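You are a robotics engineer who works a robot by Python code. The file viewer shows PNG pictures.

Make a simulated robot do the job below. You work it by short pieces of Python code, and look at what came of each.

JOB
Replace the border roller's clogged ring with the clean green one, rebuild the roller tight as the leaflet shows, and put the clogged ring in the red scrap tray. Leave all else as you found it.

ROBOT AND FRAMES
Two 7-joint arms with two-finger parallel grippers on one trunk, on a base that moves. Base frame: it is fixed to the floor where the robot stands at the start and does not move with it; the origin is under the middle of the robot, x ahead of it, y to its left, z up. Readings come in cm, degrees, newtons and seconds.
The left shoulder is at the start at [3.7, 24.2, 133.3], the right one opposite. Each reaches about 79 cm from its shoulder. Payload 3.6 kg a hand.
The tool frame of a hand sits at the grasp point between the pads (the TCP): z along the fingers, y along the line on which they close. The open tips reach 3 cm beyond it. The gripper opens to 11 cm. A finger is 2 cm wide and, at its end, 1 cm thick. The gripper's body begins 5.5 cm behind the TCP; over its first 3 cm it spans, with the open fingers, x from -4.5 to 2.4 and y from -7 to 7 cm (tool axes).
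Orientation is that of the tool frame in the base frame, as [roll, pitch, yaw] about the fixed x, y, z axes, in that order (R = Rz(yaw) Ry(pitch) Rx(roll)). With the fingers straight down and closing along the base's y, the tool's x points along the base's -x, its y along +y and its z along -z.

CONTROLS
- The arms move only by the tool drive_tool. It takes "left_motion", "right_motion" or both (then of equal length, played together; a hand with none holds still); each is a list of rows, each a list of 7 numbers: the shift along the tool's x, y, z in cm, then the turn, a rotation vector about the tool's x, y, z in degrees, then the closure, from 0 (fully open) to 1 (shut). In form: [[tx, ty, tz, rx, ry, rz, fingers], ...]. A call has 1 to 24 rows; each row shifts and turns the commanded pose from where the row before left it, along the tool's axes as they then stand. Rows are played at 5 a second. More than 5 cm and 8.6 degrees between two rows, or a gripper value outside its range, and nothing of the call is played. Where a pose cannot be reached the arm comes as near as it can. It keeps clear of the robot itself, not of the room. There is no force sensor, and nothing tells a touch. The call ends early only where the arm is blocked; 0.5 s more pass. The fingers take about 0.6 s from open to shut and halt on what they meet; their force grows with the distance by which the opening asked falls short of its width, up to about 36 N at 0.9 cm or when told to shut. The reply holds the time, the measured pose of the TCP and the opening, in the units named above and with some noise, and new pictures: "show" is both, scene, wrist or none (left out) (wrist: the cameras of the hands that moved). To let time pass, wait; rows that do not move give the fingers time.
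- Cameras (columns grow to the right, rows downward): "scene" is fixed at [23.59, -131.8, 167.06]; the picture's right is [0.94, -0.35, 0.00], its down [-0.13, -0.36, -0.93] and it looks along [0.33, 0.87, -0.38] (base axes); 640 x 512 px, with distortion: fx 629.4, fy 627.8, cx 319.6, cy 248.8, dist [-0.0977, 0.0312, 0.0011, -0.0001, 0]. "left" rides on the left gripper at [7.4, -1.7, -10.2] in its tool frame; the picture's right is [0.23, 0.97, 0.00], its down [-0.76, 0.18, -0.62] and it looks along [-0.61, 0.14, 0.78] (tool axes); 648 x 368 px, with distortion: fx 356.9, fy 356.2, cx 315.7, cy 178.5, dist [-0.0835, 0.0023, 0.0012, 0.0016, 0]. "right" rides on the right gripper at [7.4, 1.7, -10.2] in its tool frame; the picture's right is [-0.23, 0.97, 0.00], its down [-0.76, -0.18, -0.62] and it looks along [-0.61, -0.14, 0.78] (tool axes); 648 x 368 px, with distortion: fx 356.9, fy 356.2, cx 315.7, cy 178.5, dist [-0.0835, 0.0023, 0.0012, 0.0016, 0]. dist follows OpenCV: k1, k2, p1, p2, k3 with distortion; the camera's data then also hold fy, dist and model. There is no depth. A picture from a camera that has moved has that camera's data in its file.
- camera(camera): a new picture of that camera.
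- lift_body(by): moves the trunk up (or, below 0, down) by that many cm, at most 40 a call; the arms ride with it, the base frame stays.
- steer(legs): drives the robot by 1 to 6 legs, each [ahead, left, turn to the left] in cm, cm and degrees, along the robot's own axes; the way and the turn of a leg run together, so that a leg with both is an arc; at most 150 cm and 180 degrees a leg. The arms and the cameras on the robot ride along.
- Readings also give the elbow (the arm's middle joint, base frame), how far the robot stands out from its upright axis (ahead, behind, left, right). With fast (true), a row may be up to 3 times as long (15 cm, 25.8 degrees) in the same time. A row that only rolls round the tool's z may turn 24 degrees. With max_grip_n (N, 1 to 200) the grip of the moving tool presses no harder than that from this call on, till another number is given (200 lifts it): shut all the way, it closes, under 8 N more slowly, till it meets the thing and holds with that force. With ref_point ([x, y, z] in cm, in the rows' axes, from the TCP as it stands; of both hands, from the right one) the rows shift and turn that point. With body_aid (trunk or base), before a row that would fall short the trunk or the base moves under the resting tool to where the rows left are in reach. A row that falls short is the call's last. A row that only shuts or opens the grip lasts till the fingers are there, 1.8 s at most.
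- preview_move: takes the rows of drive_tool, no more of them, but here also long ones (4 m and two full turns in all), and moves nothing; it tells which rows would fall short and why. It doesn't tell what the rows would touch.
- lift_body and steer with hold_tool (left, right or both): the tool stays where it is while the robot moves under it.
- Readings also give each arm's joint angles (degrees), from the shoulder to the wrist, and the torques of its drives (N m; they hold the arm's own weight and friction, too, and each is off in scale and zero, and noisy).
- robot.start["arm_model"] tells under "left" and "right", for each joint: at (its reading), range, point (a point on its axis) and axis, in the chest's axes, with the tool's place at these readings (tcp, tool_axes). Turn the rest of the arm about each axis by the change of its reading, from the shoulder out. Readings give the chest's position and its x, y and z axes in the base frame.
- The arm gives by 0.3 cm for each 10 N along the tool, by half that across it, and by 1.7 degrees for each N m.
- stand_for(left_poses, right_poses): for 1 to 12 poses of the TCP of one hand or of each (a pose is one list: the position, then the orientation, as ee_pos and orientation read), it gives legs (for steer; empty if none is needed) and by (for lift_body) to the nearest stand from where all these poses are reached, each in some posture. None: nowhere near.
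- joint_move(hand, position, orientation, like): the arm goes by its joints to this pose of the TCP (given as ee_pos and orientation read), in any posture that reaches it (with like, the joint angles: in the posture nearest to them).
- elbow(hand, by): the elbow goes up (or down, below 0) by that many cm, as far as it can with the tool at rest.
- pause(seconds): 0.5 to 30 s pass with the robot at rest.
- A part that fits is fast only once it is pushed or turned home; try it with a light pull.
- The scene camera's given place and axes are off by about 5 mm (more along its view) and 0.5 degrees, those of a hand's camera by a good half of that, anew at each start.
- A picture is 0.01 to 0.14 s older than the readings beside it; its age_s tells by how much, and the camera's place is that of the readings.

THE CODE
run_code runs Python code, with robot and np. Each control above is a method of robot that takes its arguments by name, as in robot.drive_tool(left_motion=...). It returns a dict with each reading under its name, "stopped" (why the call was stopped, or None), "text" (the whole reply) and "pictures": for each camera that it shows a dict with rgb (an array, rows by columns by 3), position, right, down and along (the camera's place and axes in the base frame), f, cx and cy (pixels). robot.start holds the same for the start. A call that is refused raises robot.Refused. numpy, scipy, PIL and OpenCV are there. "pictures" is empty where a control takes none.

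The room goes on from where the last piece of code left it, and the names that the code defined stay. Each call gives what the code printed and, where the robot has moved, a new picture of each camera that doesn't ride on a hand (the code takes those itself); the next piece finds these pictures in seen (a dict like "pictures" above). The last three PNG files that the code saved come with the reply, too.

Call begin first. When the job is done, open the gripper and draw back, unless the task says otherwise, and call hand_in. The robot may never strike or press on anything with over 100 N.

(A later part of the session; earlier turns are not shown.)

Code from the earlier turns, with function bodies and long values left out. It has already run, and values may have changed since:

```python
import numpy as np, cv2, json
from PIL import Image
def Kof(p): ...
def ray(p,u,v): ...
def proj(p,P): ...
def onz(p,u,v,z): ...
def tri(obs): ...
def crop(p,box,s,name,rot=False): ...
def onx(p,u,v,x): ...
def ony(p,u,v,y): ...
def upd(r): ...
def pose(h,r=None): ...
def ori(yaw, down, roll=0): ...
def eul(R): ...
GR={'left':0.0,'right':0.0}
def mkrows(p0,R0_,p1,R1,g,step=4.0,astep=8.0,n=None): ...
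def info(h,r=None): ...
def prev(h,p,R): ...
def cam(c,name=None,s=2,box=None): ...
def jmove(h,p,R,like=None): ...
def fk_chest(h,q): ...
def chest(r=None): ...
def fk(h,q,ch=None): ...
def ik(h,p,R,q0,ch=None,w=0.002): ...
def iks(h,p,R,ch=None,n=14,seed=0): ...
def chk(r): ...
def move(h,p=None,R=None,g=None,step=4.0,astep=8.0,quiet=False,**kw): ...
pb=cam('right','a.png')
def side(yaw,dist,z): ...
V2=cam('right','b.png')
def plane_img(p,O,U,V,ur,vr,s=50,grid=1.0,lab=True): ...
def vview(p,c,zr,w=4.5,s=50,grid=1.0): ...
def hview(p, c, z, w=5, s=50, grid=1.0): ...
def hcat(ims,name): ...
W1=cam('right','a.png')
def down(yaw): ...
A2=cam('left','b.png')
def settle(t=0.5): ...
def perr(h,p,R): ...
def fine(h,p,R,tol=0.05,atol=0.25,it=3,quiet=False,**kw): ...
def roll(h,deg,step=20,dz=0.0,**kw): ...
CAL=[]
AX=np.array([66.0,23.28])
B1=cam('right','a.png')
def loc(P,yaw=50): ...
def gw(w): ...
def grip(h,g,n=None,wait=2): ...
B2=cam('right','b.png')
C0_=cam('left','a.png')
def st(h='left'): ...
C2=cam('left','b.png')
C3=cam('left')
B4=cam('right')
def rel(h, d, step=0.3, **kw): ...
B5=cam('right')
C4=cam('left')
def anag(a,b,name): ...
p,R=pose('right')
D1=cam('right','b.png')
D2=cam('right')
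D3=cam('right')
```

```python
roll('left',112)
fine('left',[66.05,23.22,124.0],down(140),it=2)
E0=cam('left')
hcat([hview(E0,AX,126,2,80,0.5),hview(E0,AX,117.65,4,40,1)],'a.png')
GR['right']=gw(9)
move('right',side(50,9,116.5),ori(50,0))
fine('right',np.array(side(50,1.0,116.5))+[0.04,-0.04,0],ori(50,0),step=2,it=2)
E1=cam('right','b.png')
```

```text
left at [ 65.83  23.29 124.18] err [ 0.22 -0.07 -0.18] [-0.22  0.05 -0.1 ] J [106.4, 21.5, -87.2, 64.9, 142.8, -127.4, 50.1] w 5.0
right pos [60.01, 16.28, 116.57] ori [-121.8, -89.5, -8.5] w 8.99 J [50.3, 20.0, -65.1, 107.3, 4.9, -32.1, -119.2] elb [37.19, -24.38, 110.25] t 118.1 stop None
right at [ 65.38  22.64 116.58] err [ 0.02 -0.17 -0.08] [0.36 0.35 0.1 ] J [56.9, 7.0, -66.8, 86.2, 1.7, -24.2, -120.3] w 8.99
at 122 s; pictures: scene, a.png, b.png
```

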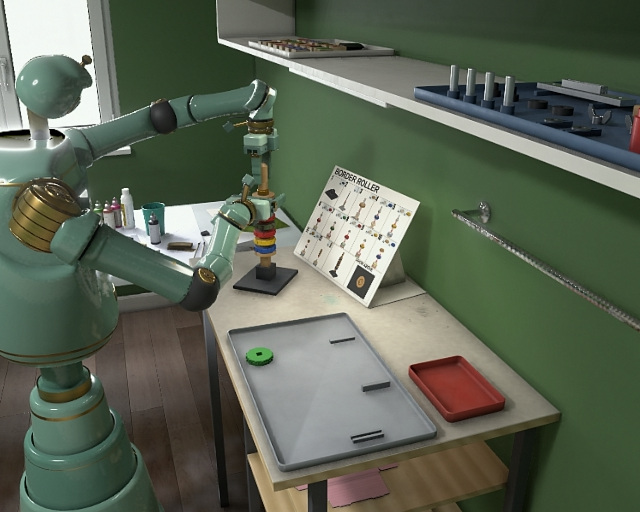

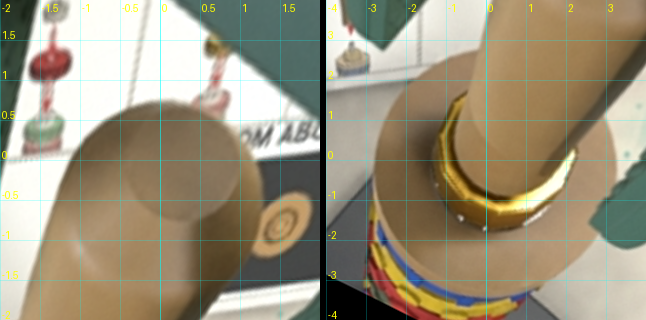

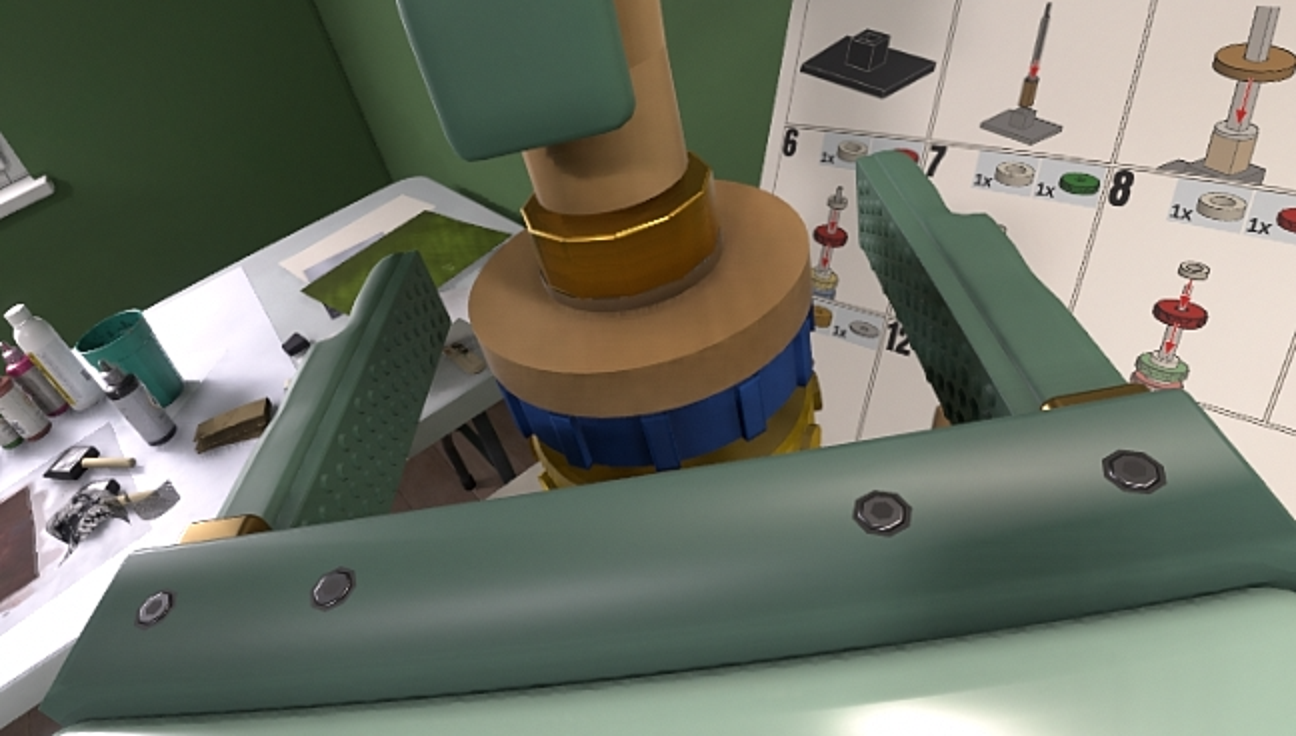

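```python
AX=np.array([65.93,23.1])
grip('right',gw(6.8));grip('right',1.0,n=40)
grip('left',gw(3.4));grip('left',1.0,n=40)
st();st('right')
ims=[cam('right')]
for i in range(3):
    rel('left',[0,0,0.4],0.1);st();st('right')
    ims.append(cam('right'))
hcat([Image.fromarray(c['rgb']).crop((220,0,420,240)).resize((340,408),Image.BICUBIC) for c in ims],'a.png')
```

```text
right pos [65.38, 22.51, 116.49] ori [99.2, -89.6, 130.7] w 6.8 J [56.7, 7.1, -66.8, 86.4, 1.6, -24.3, -120.3] elb [39.88, -17.22, 112.48] t 122.8 stop None
right pos [65.43, 22.67, 116.46] ori [110.9, -89.5, 118.8] w 5.9 J [56.9, 7.0, -66.9, 86.4, 1.8, -24.6, -120.2] elb [39.96, -17.29, 111.97] t 123.9 stop None
left pos [65.84, 23.28, 124.16] ori [179.7, 0.1, 140.3] w 3.41 J [106.3, 21.7, -87.1, 65.2, 142.6, -127.1, 50.1] elb [43.87, 40.97, 136.94] t 125.2 stop None
left pos [65.81, 23.28, 124.12] ori [179.8, 0.1, 140.3] w 2.55 J [106.3, 21.8, -87.1, 65.3, 142.6, -127.1, 50.1] elb [43.87, 40.97, 136.94] t 125.9 stop None
[65.81, 23.28, 124.12] [179.8, 0.1, 140.3] 2.55 J7 50.1 T [18.13, 0.7, 6.09, -2.22, -0.34, -0.26, 0.05]
[65.46, 22.7, 116.46] [118.1, -89.4, 111.9] 5.9 J7 -120.2 T [14.92, -4.43, 5.96, 5.18, -0.3, 0.57, 0.06]
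[65.84, 23.24, 124.2] [179.8, 0.0, 140.3] 2.55 J7 50.2 T [23.15, 0.65, 9.06, -2.57, 0.03, -0.12, -0.01]
[65.46, 22.68, 116.58] [109.8, -89.5, 120.0] 5.9 J7 -120.2 T [13.1, -3.49, 4.77, 3.75, -0.09, 0.34, 0.05]
[65.79, 23.29, 124.74] [179.8, 0.1, 140.3] 2.55 J7 50.4 T [19.27, 0.61, 6.4, -1.84, 0.01, -0.18, 0.07]
[65.33, 22.69, 116.47] [112.0, -89.6, 117.8] 5.9 J7 -120.2 T [14.37, -3.94, 5.77, 4.38, -0.2, 0.3, 0.06]
[65.73, 23.29, 125.28] [179.8, 0.1, 140.3] 2.55 J7 50.4 T [18.98, 0.92, 6.41, -2.2, -0.12, -0.24, 0.04]
[65.34, 22.7, 116.47] [112.6, -89.5, 117.3] 5.9 J7 -120.2 T [14.53, -3.15, 5.85, 4.39, -0.26, 0.37, 0.06]
at 130 s; pictures: scene, a.png
```

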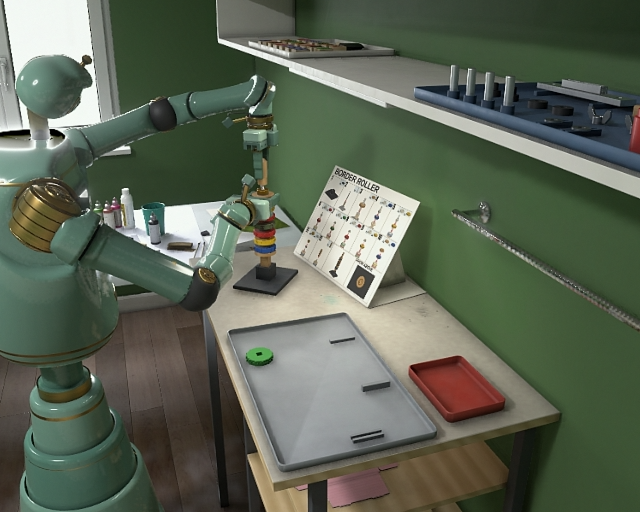

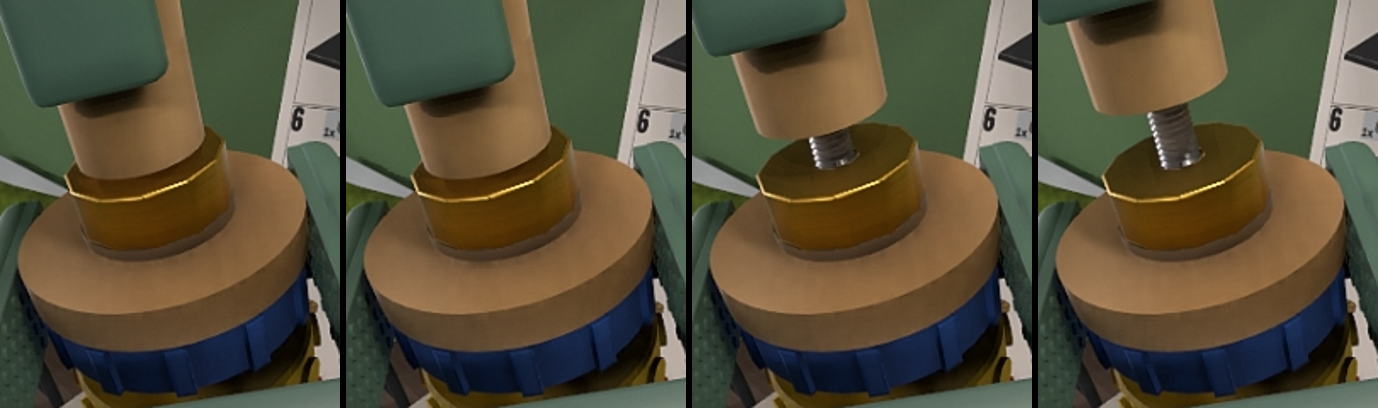

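```python
rel('left',[0,0,1.5],0.25);st()
F1=cam('right')
rel('left',[0,0,1.7],0.3);st()
F2=cam('right','b.png');F3=cam('left')
hcat([vview(c,AX,(116,124),2.2,100) for c in (F1,F2)],'a.png')
```

```text
[65.7, 23.31, 126.67] [179.7, 0.0, 140.3] 2.55 J7 50.8 T [19.01, 0.23, 6.39, -1.67, 0.1, -0.03, 0.01]
[65.84, 23.2, 128.45] [179.7, 0.1, 140.3] 2.55 J7 51.1 T [18.59, 0.31, 6.03, -1.96, 0.17, -0.03, 0.05]
view dir 57.8 U [ 0.85 -0.53  0.  ] cam [ 60.03  13.73 123.94]
view dir 57.9 U [ 0.85 -0.53  0.  ] cam [ 60.04  13.71 123.93]
at 133 s; pictures: scene, b.png, a.png
```

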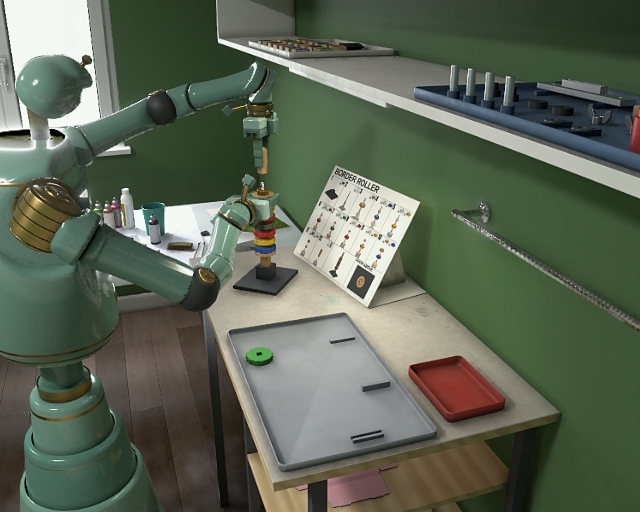

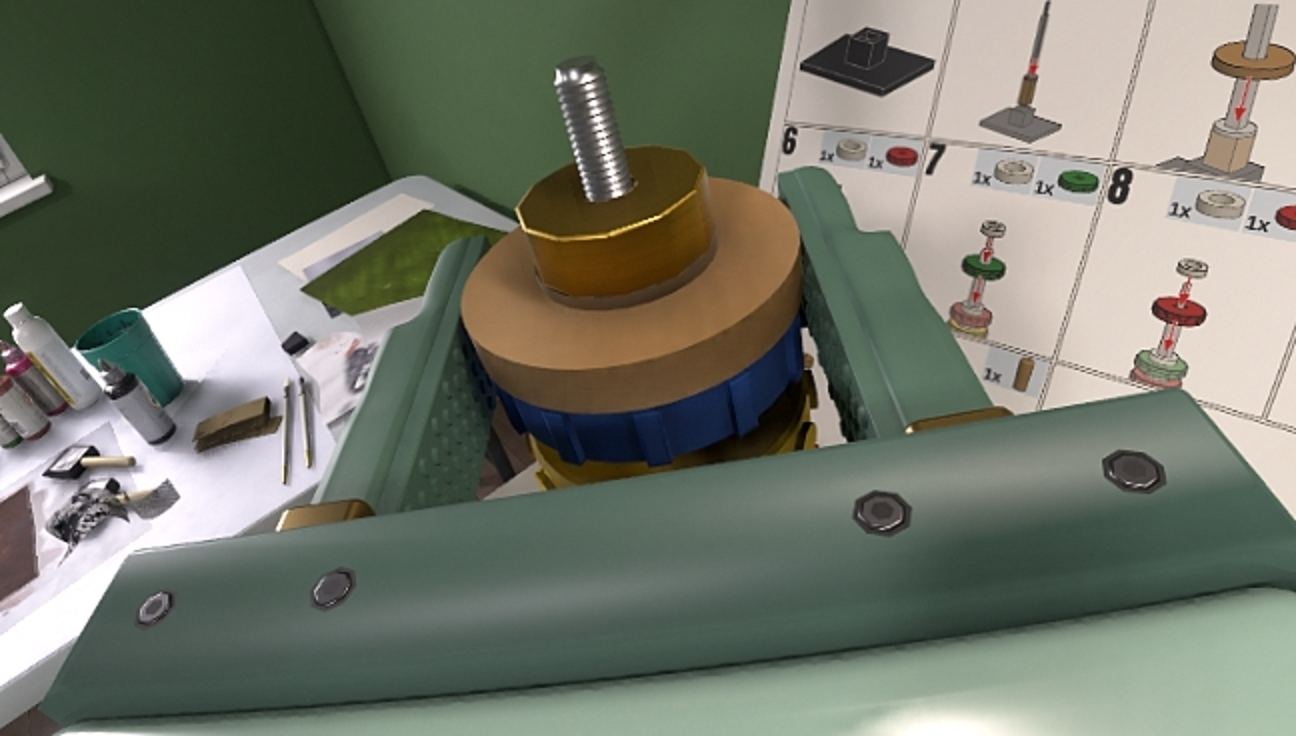

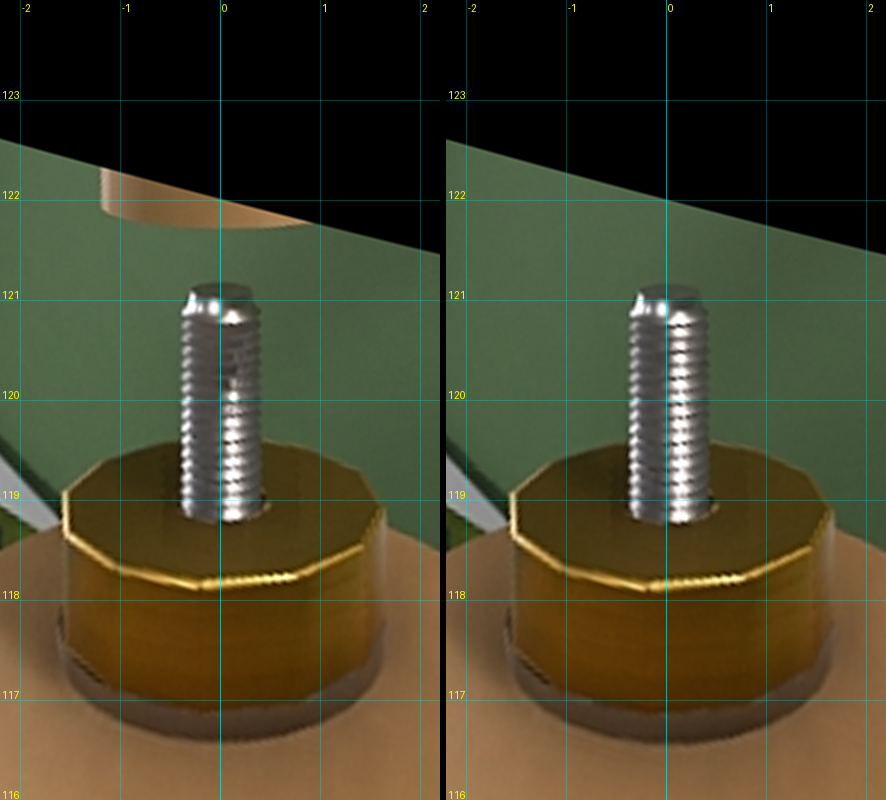

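```python
print(tri([(B1,1097/2,43/2),(pb,875/2,415/2),(B2,1231/2,135/2)]))
print(tri([(B1,1195/2,182/2),(pb,823/2,427/2)]))
print(tri([(B1,221/2,298/2),(C0_,411/2,131/2)]))
prev('left',[61,40,100],down(140))
move('left',[62,38,128],down(140),step=3)
move('left',[61,40,102],down(140),step=3)
G1=cam('left','a.png')
```

```text
(array([97.31, 16.83, 75.67]), [3.76, 3.64, 0.72])
(array([86.33, 11.91, 82.93]), [0.82, 0.82])
(array([54.51, 34.53, 91.51]), [0.12, 0.12])
every row is in reach
left pos [62.17, 37.84, 127.91] ori [180.0, -0.4, 139.7] w 2.55 J [111.6, 42.8, -87.5, 75.8, 151.5, -137.5, 46.7] elb [37.9, 51.48, 138.17] t 134.5 stop None
left pos [61.03, 40.07, 102.15] ori [179.8, 0.2, 140.2] w 2.55 J [76.5, 50.0, -80.4, 85.5, 111.4, -103.1, 27.6] elb [36.17, 54.29, 123.98] t 136.8 stop None
at 137 s; pictures: scene, a.png
```

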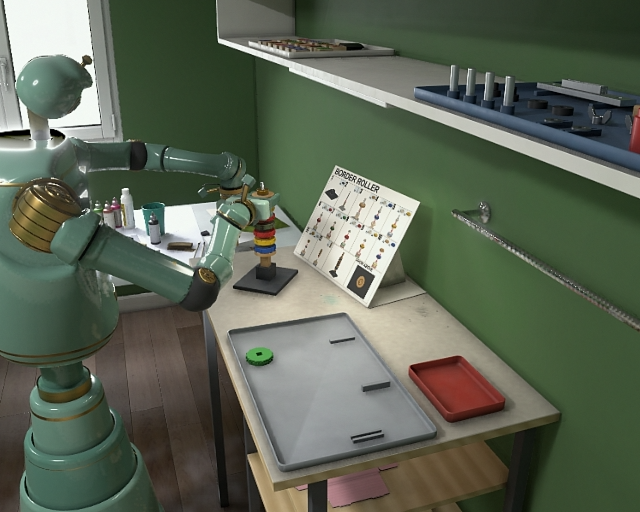

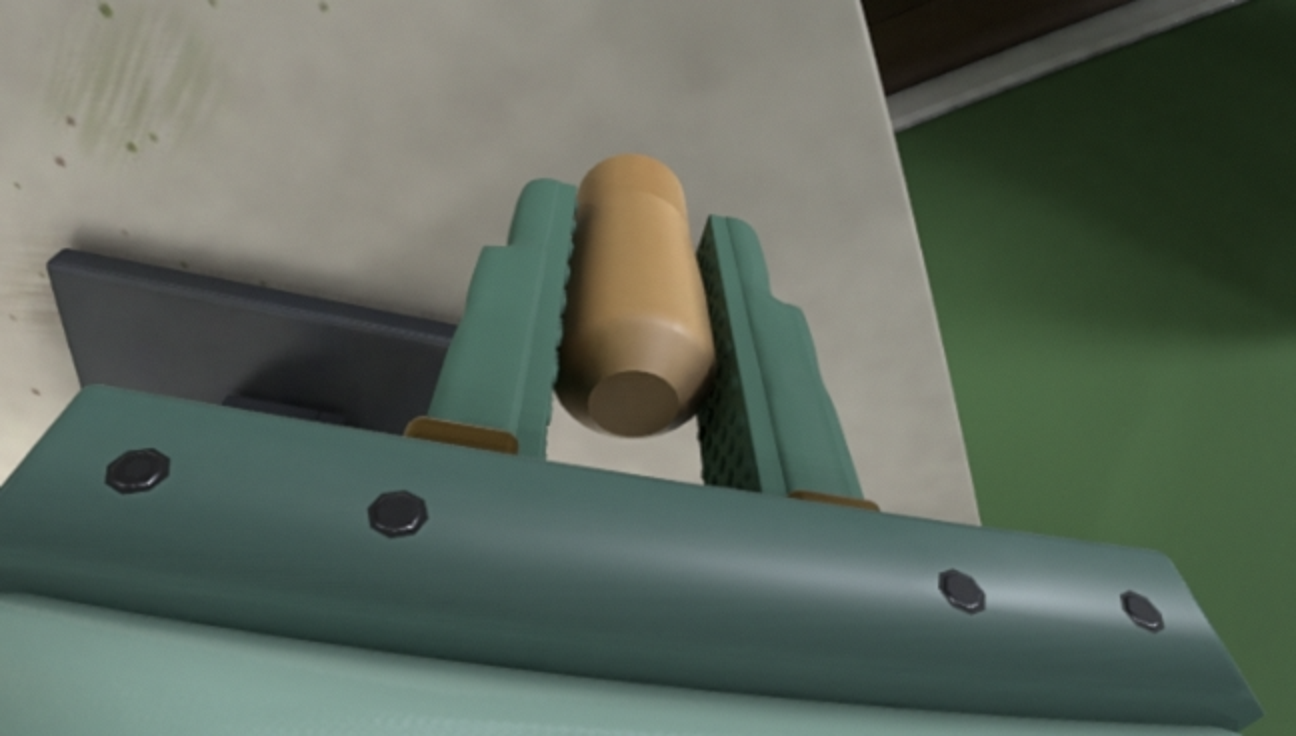

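```python
print(tri([(B1,221/2,298/2),(C0_,411/2,131/2),(G1,323/2,7/2)]))
print(tri([(G1,105/2,10/2),(C2,391/2,93/2)]))
print(tri([(G1,60/2,161/2),(C2,482/2,124/2)]))
print(tri([(G1,131/2,147/2),(C2,458/2,85/2)]))
move('left',[60,39.5,97.3],down(140),step=1.5)
st()
for i in range(4):
    rel('left',[0,0,-0.25],0.125);st()
G2=cam('left','a.png')
```

```text
(array([54.54, 34.3 , 91.78]), [0.1, 0.25, 0.17])
(array([51.48, 28.86, 92.08]), [0.11, 0.11])
(array([53.81, 23.78, 92.07]), [0.07, 0.07])
(array([54.68, 26.28, 92.04]), [0.06, 0.06])
left pos [59.93, 39.58, 97.39] ori [-179.6, 0.1, 140.2] w 2.55 J [70.7, 49.4, -80.6, 85.3, 105.5, -96.5, 25.4] elb [34.94, 54.1, 121.97] t 138.0 stop None
[59.93, 39.58, 97.39] [-179.6, 0.1, 140.2] 2.55 J7 25.4 T [15.06, 2.48, 7.32, 0.0, 0.07, 0.03, 0.03]
[59.83, 39.51, 97.03] [-179.6, 0.1, 140.2] 2.55 J7 25.1 T [15.86, 2.13, 7.11, -0.16, 0.03, -0.02, 0.1]
[59.86, 39.61, 96.8] [-179.6, 0.0, 140.2] 2.55 J7 24.8 T [15.01, 2.03, 6.62, -0.25, 0.07, 0.04, -0.02]
[59.86, 39.59, 96.79] [-180.0, 0.2, 140.3] 2.55 J7 25.0 T [11.68, 1.52, 5.47, -0.4, 0.25, 0.25, 0.02]
[59.86, 39.57, 96.78] [179.9, 0.2, 140.3] 2.55 J7 25.0 T [8.75, 1.08, 3.79, -0.67, 0.28, 0.41, 0.01]
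at 141 s; pictures: scene, a.png
```

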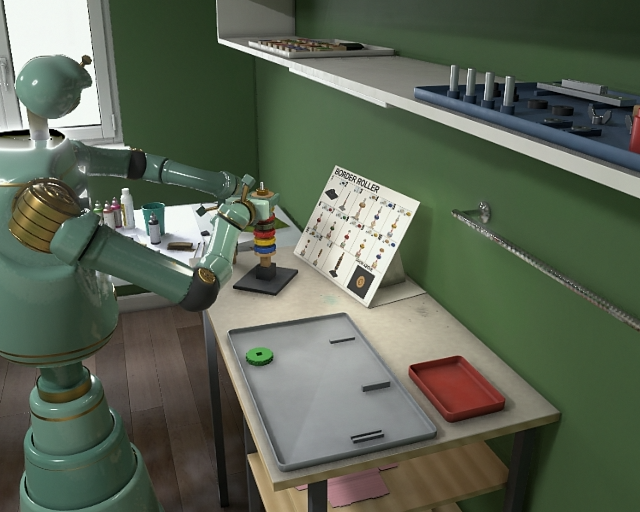

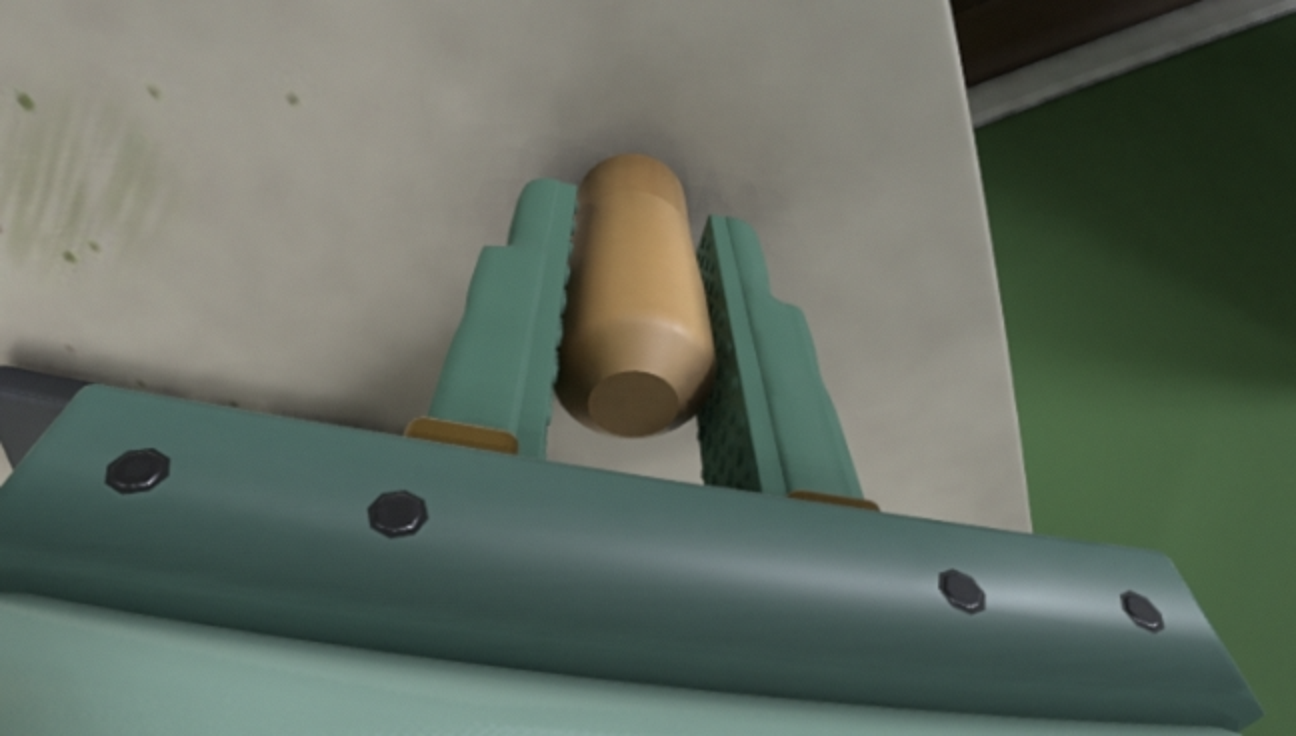

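```python
rel('left',[0,0,0.4],0.2);st()
HPOSE=pose('left')
def gramp(h,w0,w1,n=4):
    rows=[[0,0,0,0,0,0,gw(w)] for w in np.linspace(w0,w1,n)]
    GR[h]=gw(w1);r=upd(robot.drive_tool(**{h+'_motion':rows}));chk(r);st(h)
gramp('left',2.4,3.4,5);gramp('left',4,6,3)
G3=cam('left','a.png')
rel('left',[0,0,8],2);st()
G4=cam('left','b.png')
```

```text
[59.87, 39.57, 96.79] [-180.0, 0.2, 140.3] 2.55 J7 25.1 T [13.47, 2.5, 6.0, 0.39, 0.54, 0.08, 0.05]
[59.94, 39.52, 96.53] [-179.6, 0.1, 139.7] 3.15 J7 24.6 T [15.25, 2.25, 7.18, -0.03, 0.07, 0.01, 0.04]
[59.96, 39.56, 96.5] [-179.5, 0.0, 139.7] 5.98 J7 24.4 T [14.75, 2.18, 7.19, -0.22, 0.06, 0.04, 0.02]
[59.98, 39.53, 104.67] [-179.5, 0.0, 139.7] 5.98 J7 31.4 T [15.01, 1.24, 7.27, -0.62, 0.16, -0.02, 0.02]
at 145 s; pictures: scene, a.png, b.png
```

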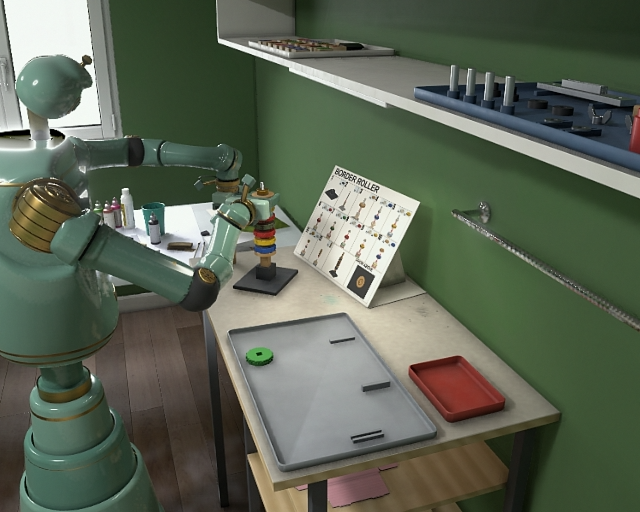

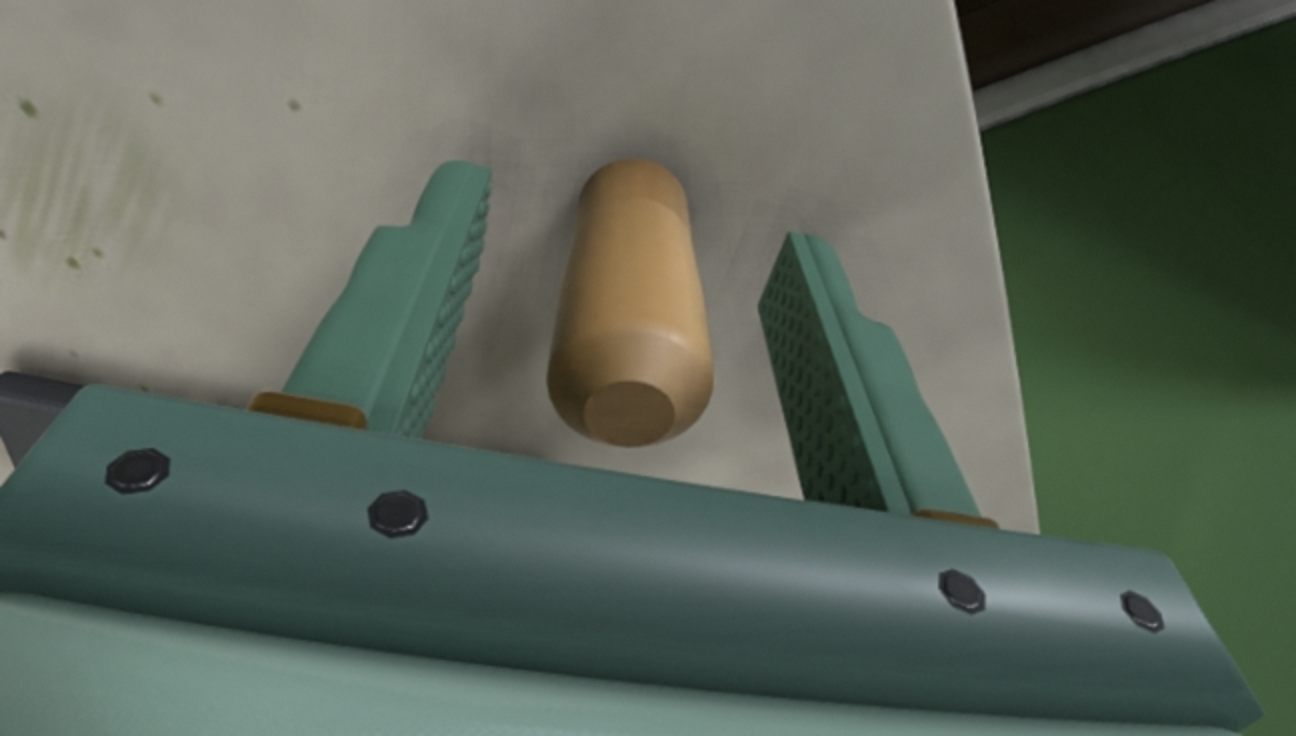

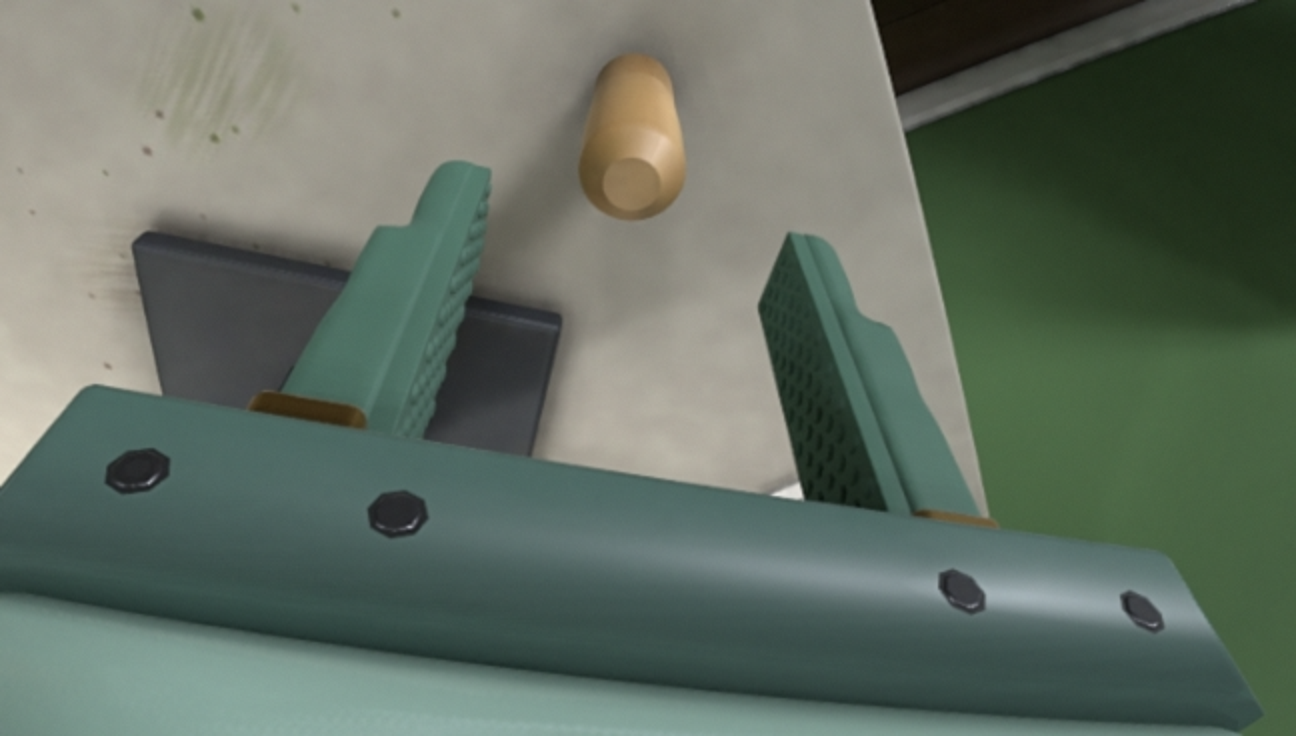

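```python
gramp('right',5.8,7,4);gramp('right',8,9,2)
fine('right',side(50,1.0,111.5),ori(50,0),step=2,it=1)
move('left',[60,39,126],down(140))
move('left',[AX[0],AX[1],126],down(140))
roll('left',170)
fine('left',[AX[0],AX[1],126],down(-30),it=1)
H1=cam('left','b.png')
hcat([hview(H1,AX,121.1,2,120,0.5),hview(H1,AX,119.1,2,120,0.5)],'a.png')
```

```text
[65.41, 22.73, 116.58] [123.1, -89.5, 106.8] 7.0 J7 -120.1 T [14.29, -3.65, 5.53, 4.4, -0.21, 0.32, 0.08]
[65.4, 22.7, 116.57] [130.4, -89.6, 99.4] 8.99 J7 -120.1 T [14.18, -3.86, 5.58, 4.39, -0.22, 0.34, 0.06]
right at [ 65.24  22.42 111.61] err [ 0.05 -0.09 -0.11] [-0.11 -0.28 -0.2 ] J [50.3, 6.1, -64.9, 81.9, -7.1, -16.7, -121.0] w 8.99
left pos [59.75, 39.05, 126.15] ori [180.0, 0.0, 140.4] w 5.98 J [109.9, 48.8, -86.7, 85.1, 149.8, -134.7, 48.7] elb [36.25, 53.73, 136.62] t 151.8 stop None
left pos [65.76, 22.73, 125.84] ori [179.9, 0.0, 139.8] w 5.98 J [108.3, 20.2, -86.8, 62.9, 145.6, -130.0, 51.2] elb [43.91, 40.35, 137.92] t 153.3 stop None
left at [ 65.9   23.08 126.05] err [ 0.03  0.02 -0.05] [-0.09  0.05  0.  ] J [102.6, 19.1, -74.3, 62.0, 144.8, -142.8, -110.0] w 5.98
at 157 s; pictures: scene, b.png, a.png
```

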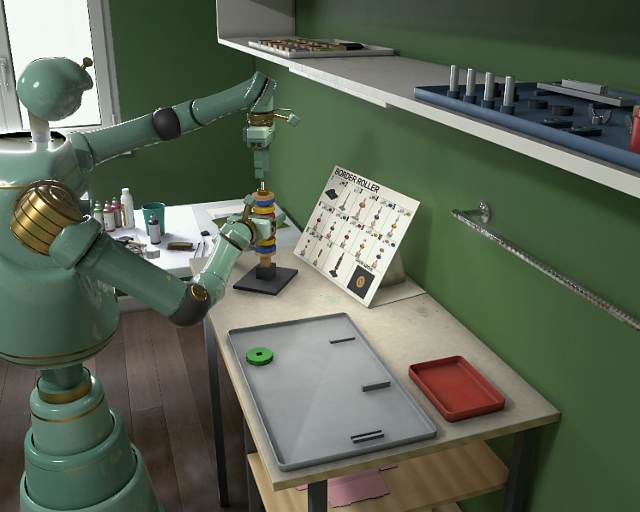

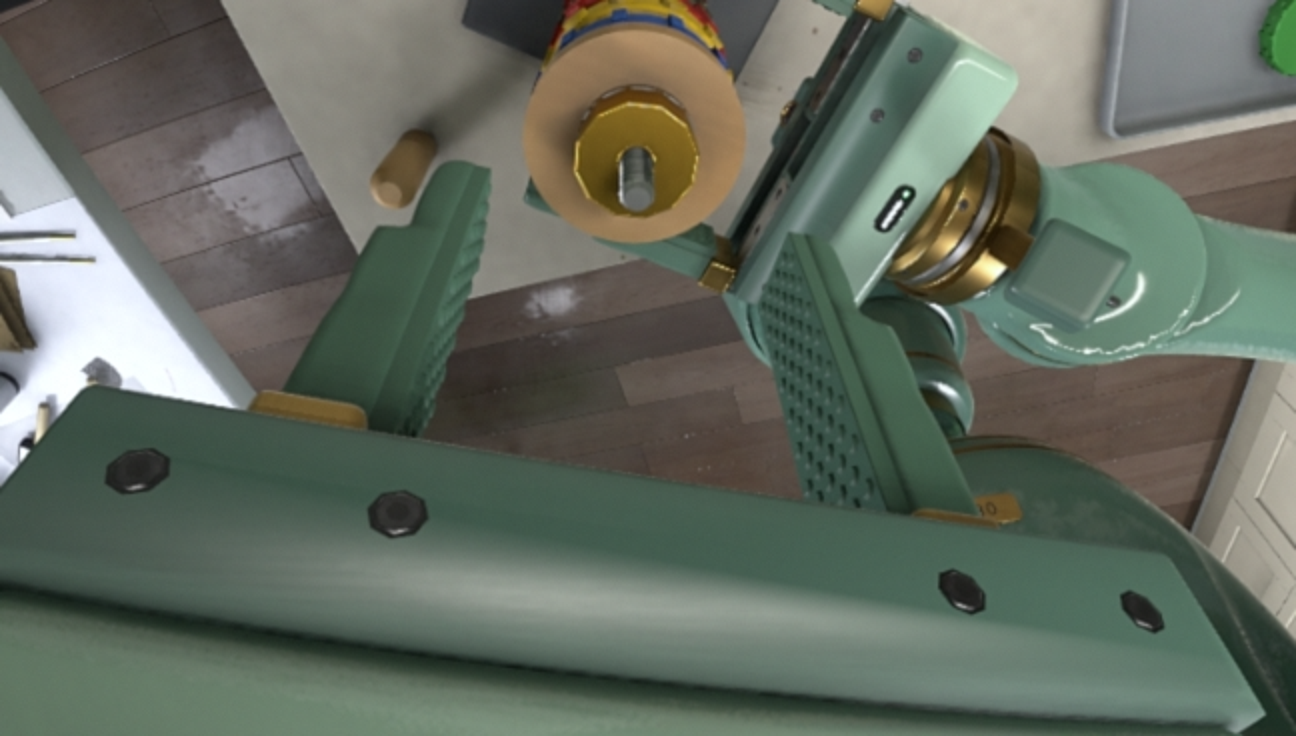

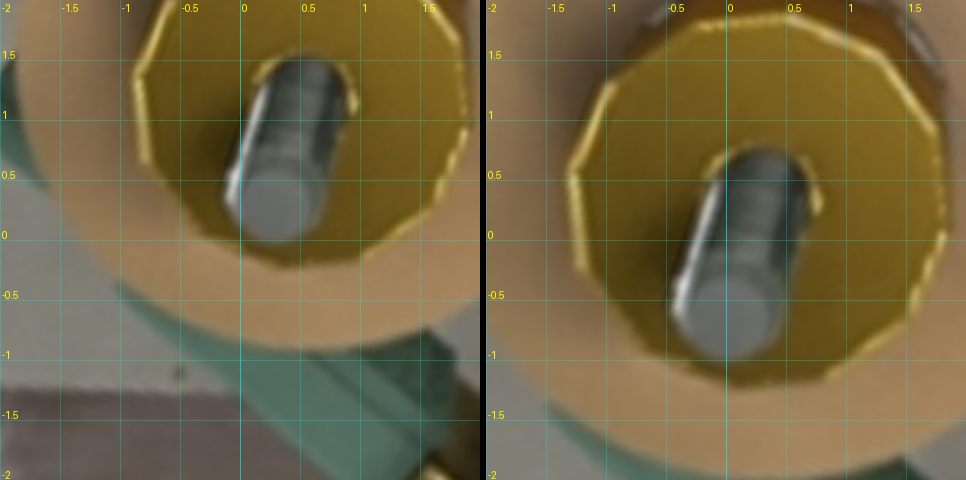

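```python
HH=[H1]
for y in (60,150,240):
    roll('left',-90);settle();st();HH.append(cam('left'))
hcat([hview(c,AX,121.1,1,160,0.25) for c in HH],'a.png')
hcat([hview(c,AX,119.1,2,80,0.5) for c in HH],'b.png')
```

```text
[65.91, 23.13, 126.01] [179.9, 0.0, 59.8] 5.98 J7 -35.4 T [18.56, 0.17, 6.27, -2.63, 0.05, -0.02, 0.01]
[65.89, 23.02, 125.97] [179.9, 0.0, 149.7] 5.98 J7 45.8 T [17.8, -0.11, 5.83, -3.82, 0.07, 0.02, -0.01]
[66.03, 22.94, 125.92] [179.8, 0.1, -120.2] 5.98 J7 135.5 T [18.23, 0.35, 5.79, -3.68, 0.06, 0.07, -0.01]
at 163 s; pictures: scene, a.png, b.png
```

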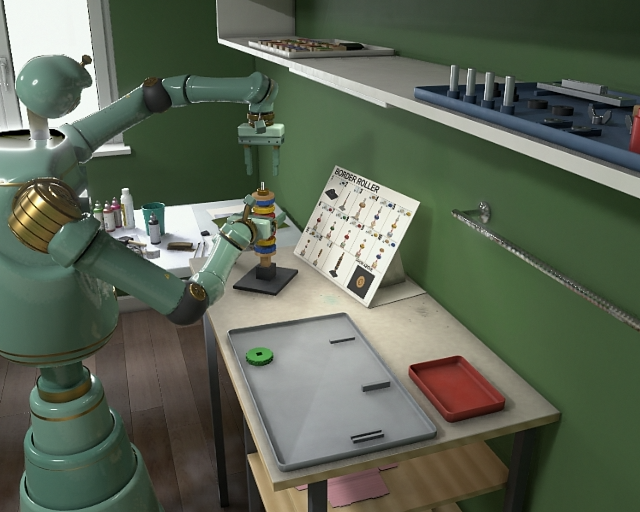

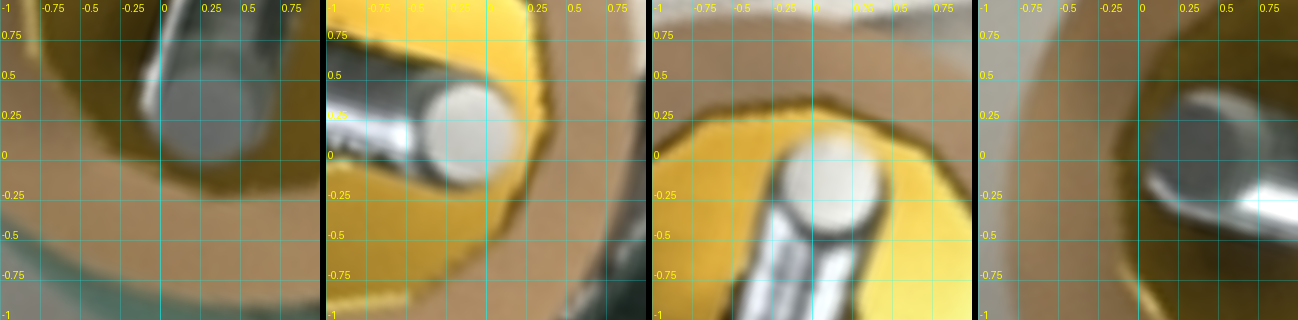

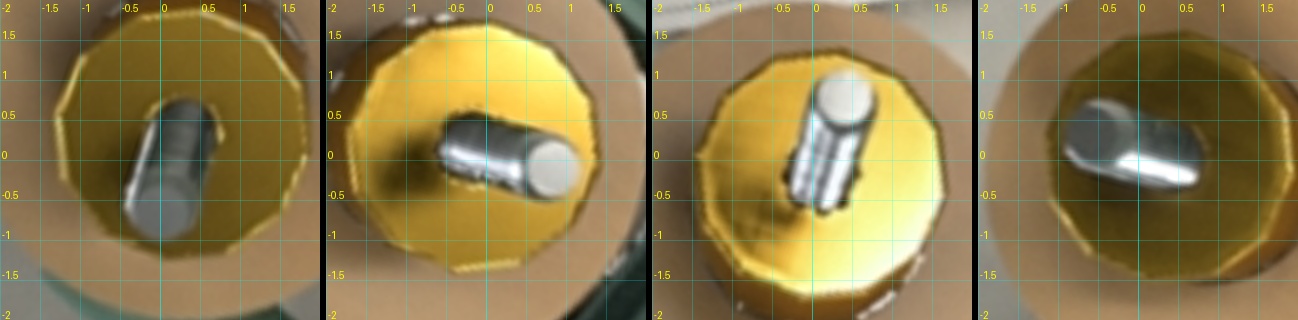

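```python
def toolcam(p,pos,R):
    q=dict(p);q['position']=R.T@(np.array(p['position'])-pos)
    for k in ('right','down','along'): q[k]=R.T@np.array(p[k])
    return q
settle()
TL=toolcam(cam('left'),*pose('left'));TR=toolcam(cam('right'),*pose('right'))
for T in (TL,TR): print(T['position'],T['right'],T['down'],T['along'])
TL0=dict(TL);TL0['rgb']=A2['rgb'];TR0=dict(TR);TR0['rgb']=W1['rgb']
ims=[]
for T in (TL0,TR0):
    for y in (-5.5,5.5):
        ims.append(plane_img(T,[0,y,0],[1,0,0],[0,0,1],(-2,2),(-1,4.5),80,0.5))
hcat(ims,'a.png')
```

```text
[  7.24  -1.75 -10.19] [0.23 0.97 0.  ] [-0.76  0.18 -0.62] [-0.61  0.14  0.78]
[  7.42   1.7  -10.29] [-0.23  0.97 -0.  ] [-0.76 -0.18 -0.62] [-0.61 -0.14  0.78]
at 163 s; pictures: scene, a.png
```

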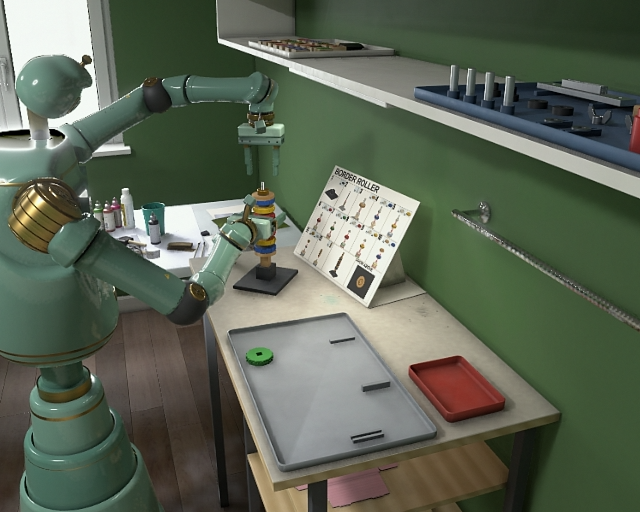

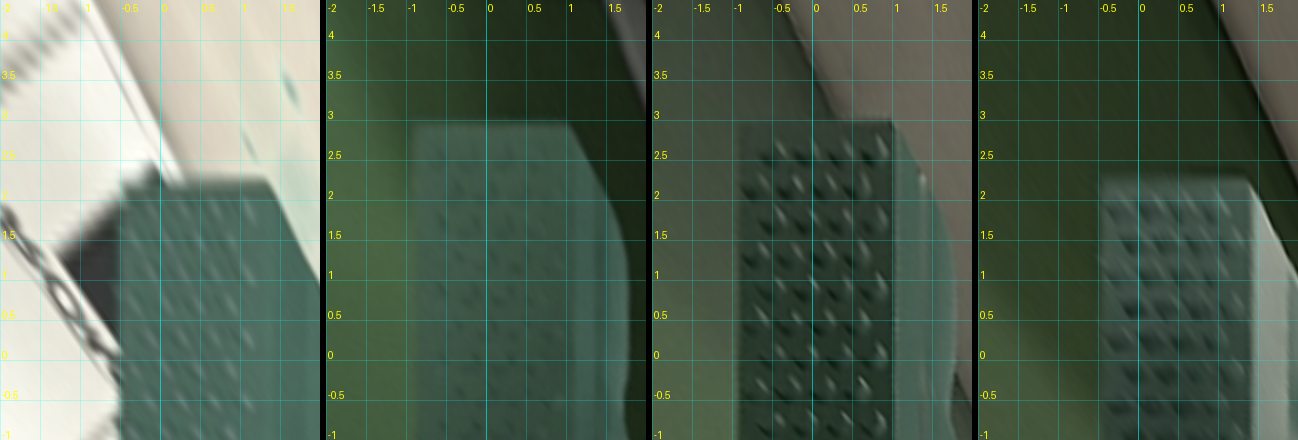

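```python
np.set_printoptions(precision=3)
for c,(pp,RR) in CAL:
    T=toolcam(c,pp,RR);print(T['position'],T['along'],c['position'],pp)
print(TL['position'],TL['along'])
for i in range(3):
    r=upd(robot.drive_tool(left_motion=[[0,0,0,0,0,0,GR['left']]],show='wrist'))
    c=r['pictures']['left'];T=toolcam(c,*pose('left'));c2=cam('left')
    print(r['left_ee_pos'],T['position'],c['position'],c2['position'],fk('left',r['left_joint angles'])[0])
np.set_printoptions(precision=2)
```

```text
[  7.253  -1.751 -10.277] [-0.608  0.143  0.781] [ 58.77  21.26 140.66] [ 65.99  23.07 130.37]
[  7.326  -1.634 -10.266] [-0.608  0.142  0.781] [ 64.25  30.49 140.67] [ 65.83  23.2  130.37]
[  7.336  -1.684 -10.306] [-0.608  0.141  0.781] [ 73.07  24.71 140.61] [ 65.78  23.1  130.26]
[  7.307  -1.706 -10.287] [-0.606  0.14   0.783] [ 66.39  15.62 140.6 ] [ 66.01  23.11 130.31]
[  7.24   -1.747 -10.189] [-0.608  0.14   0.781]
[66.03, 22.95, 125.91] [  7.24   -1.747 -10.189] [ 63.92  15.78 136.08] [ 63.92  15.78 136.08] [ 65.909  23.003 126.022]
[66.03, 22.95, 125.91] [  7.24   -1.747 -10.189] [ 63.92  15.78 136.08] [ 63.92  15.78 136.08] [ 65.909  23.003 126.022]
[66.03, 22.95, 125.91] [  7.24   -1.747 -10.189] [ 63.92  15.78 136.08] [ 63.92  15.78 136.08] [ 65.909  23.003 126.022]
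at 164 s; pictures: scene
```

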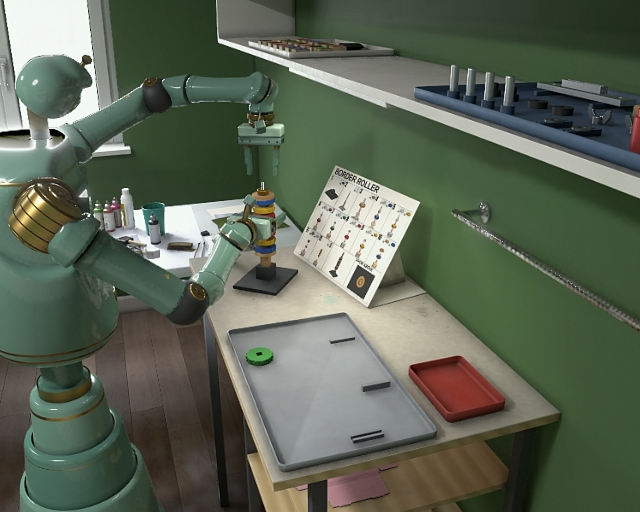

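```python
AX=np.array([66.02,22.94])
fine('right',side(50,1.0,111.45),ori(50,0),it=1)
grip('right',gw(6.8));grip('right',1.0,n=40)
GR['left']=gw(4.6)
roll('left',300)
fine('left',[AX[0],AX[1],123],down(-60),it=1,step=1.5)
fine('left',[AX[0],AX[1],121.15],down(-60),it=1,step=0.6)
I0=cam('left','b.png')
hcat([hview(I0,AX,121.05,2,120,0.5),hview(I0,AX,119.05,2,120,0.5)],'a.png')
```

```text
right at [ 65.32  22.1  111.46] err [ 0.06  0.07 -0.01] [0.08 0.19 0.2 ] J [49.0, 5.6, -63.4, 81.8, -5.8, -16.5, -124.5] w 8.99
right pos [65.29, 22.15, 111.51] ori [75.9, -89.8, 153.8] w 6.8 J [49.1, 5.6, -63.4, 81.9, -5.7, -16.7, -124.5] elb [37.52, -16.58, 109.25] t 166.5 stop None
right pos [65.3, 22.16, 111.51] ori [12.8, -89.9, -143.1] w 5.82 J [49.1, 5.5, -63.4, 81.7, -5.7, -16.4, -124.4] elb [37.52, -16.58, 109.25] t 167.3 stop None
left at [ 66.05  23.07 123.  ] err [-0.03 -0.13  0.  ] [-0.05  0.09 -0.2 ] J [97.0, 19.6, -70.8, 64.7, 138.8, -141.4, -140.0] w 4.56
left at [ 65.89  23.03 121.02] err [ 0.13 -0.09  0.13] [0.31 0.06 0.2 ] J [94.0, 20.5, -69.6, 66.9, 135.8, -139.6, -141.1] w 4.56
at 176 s; pictures: scene, b.png, a.png
```

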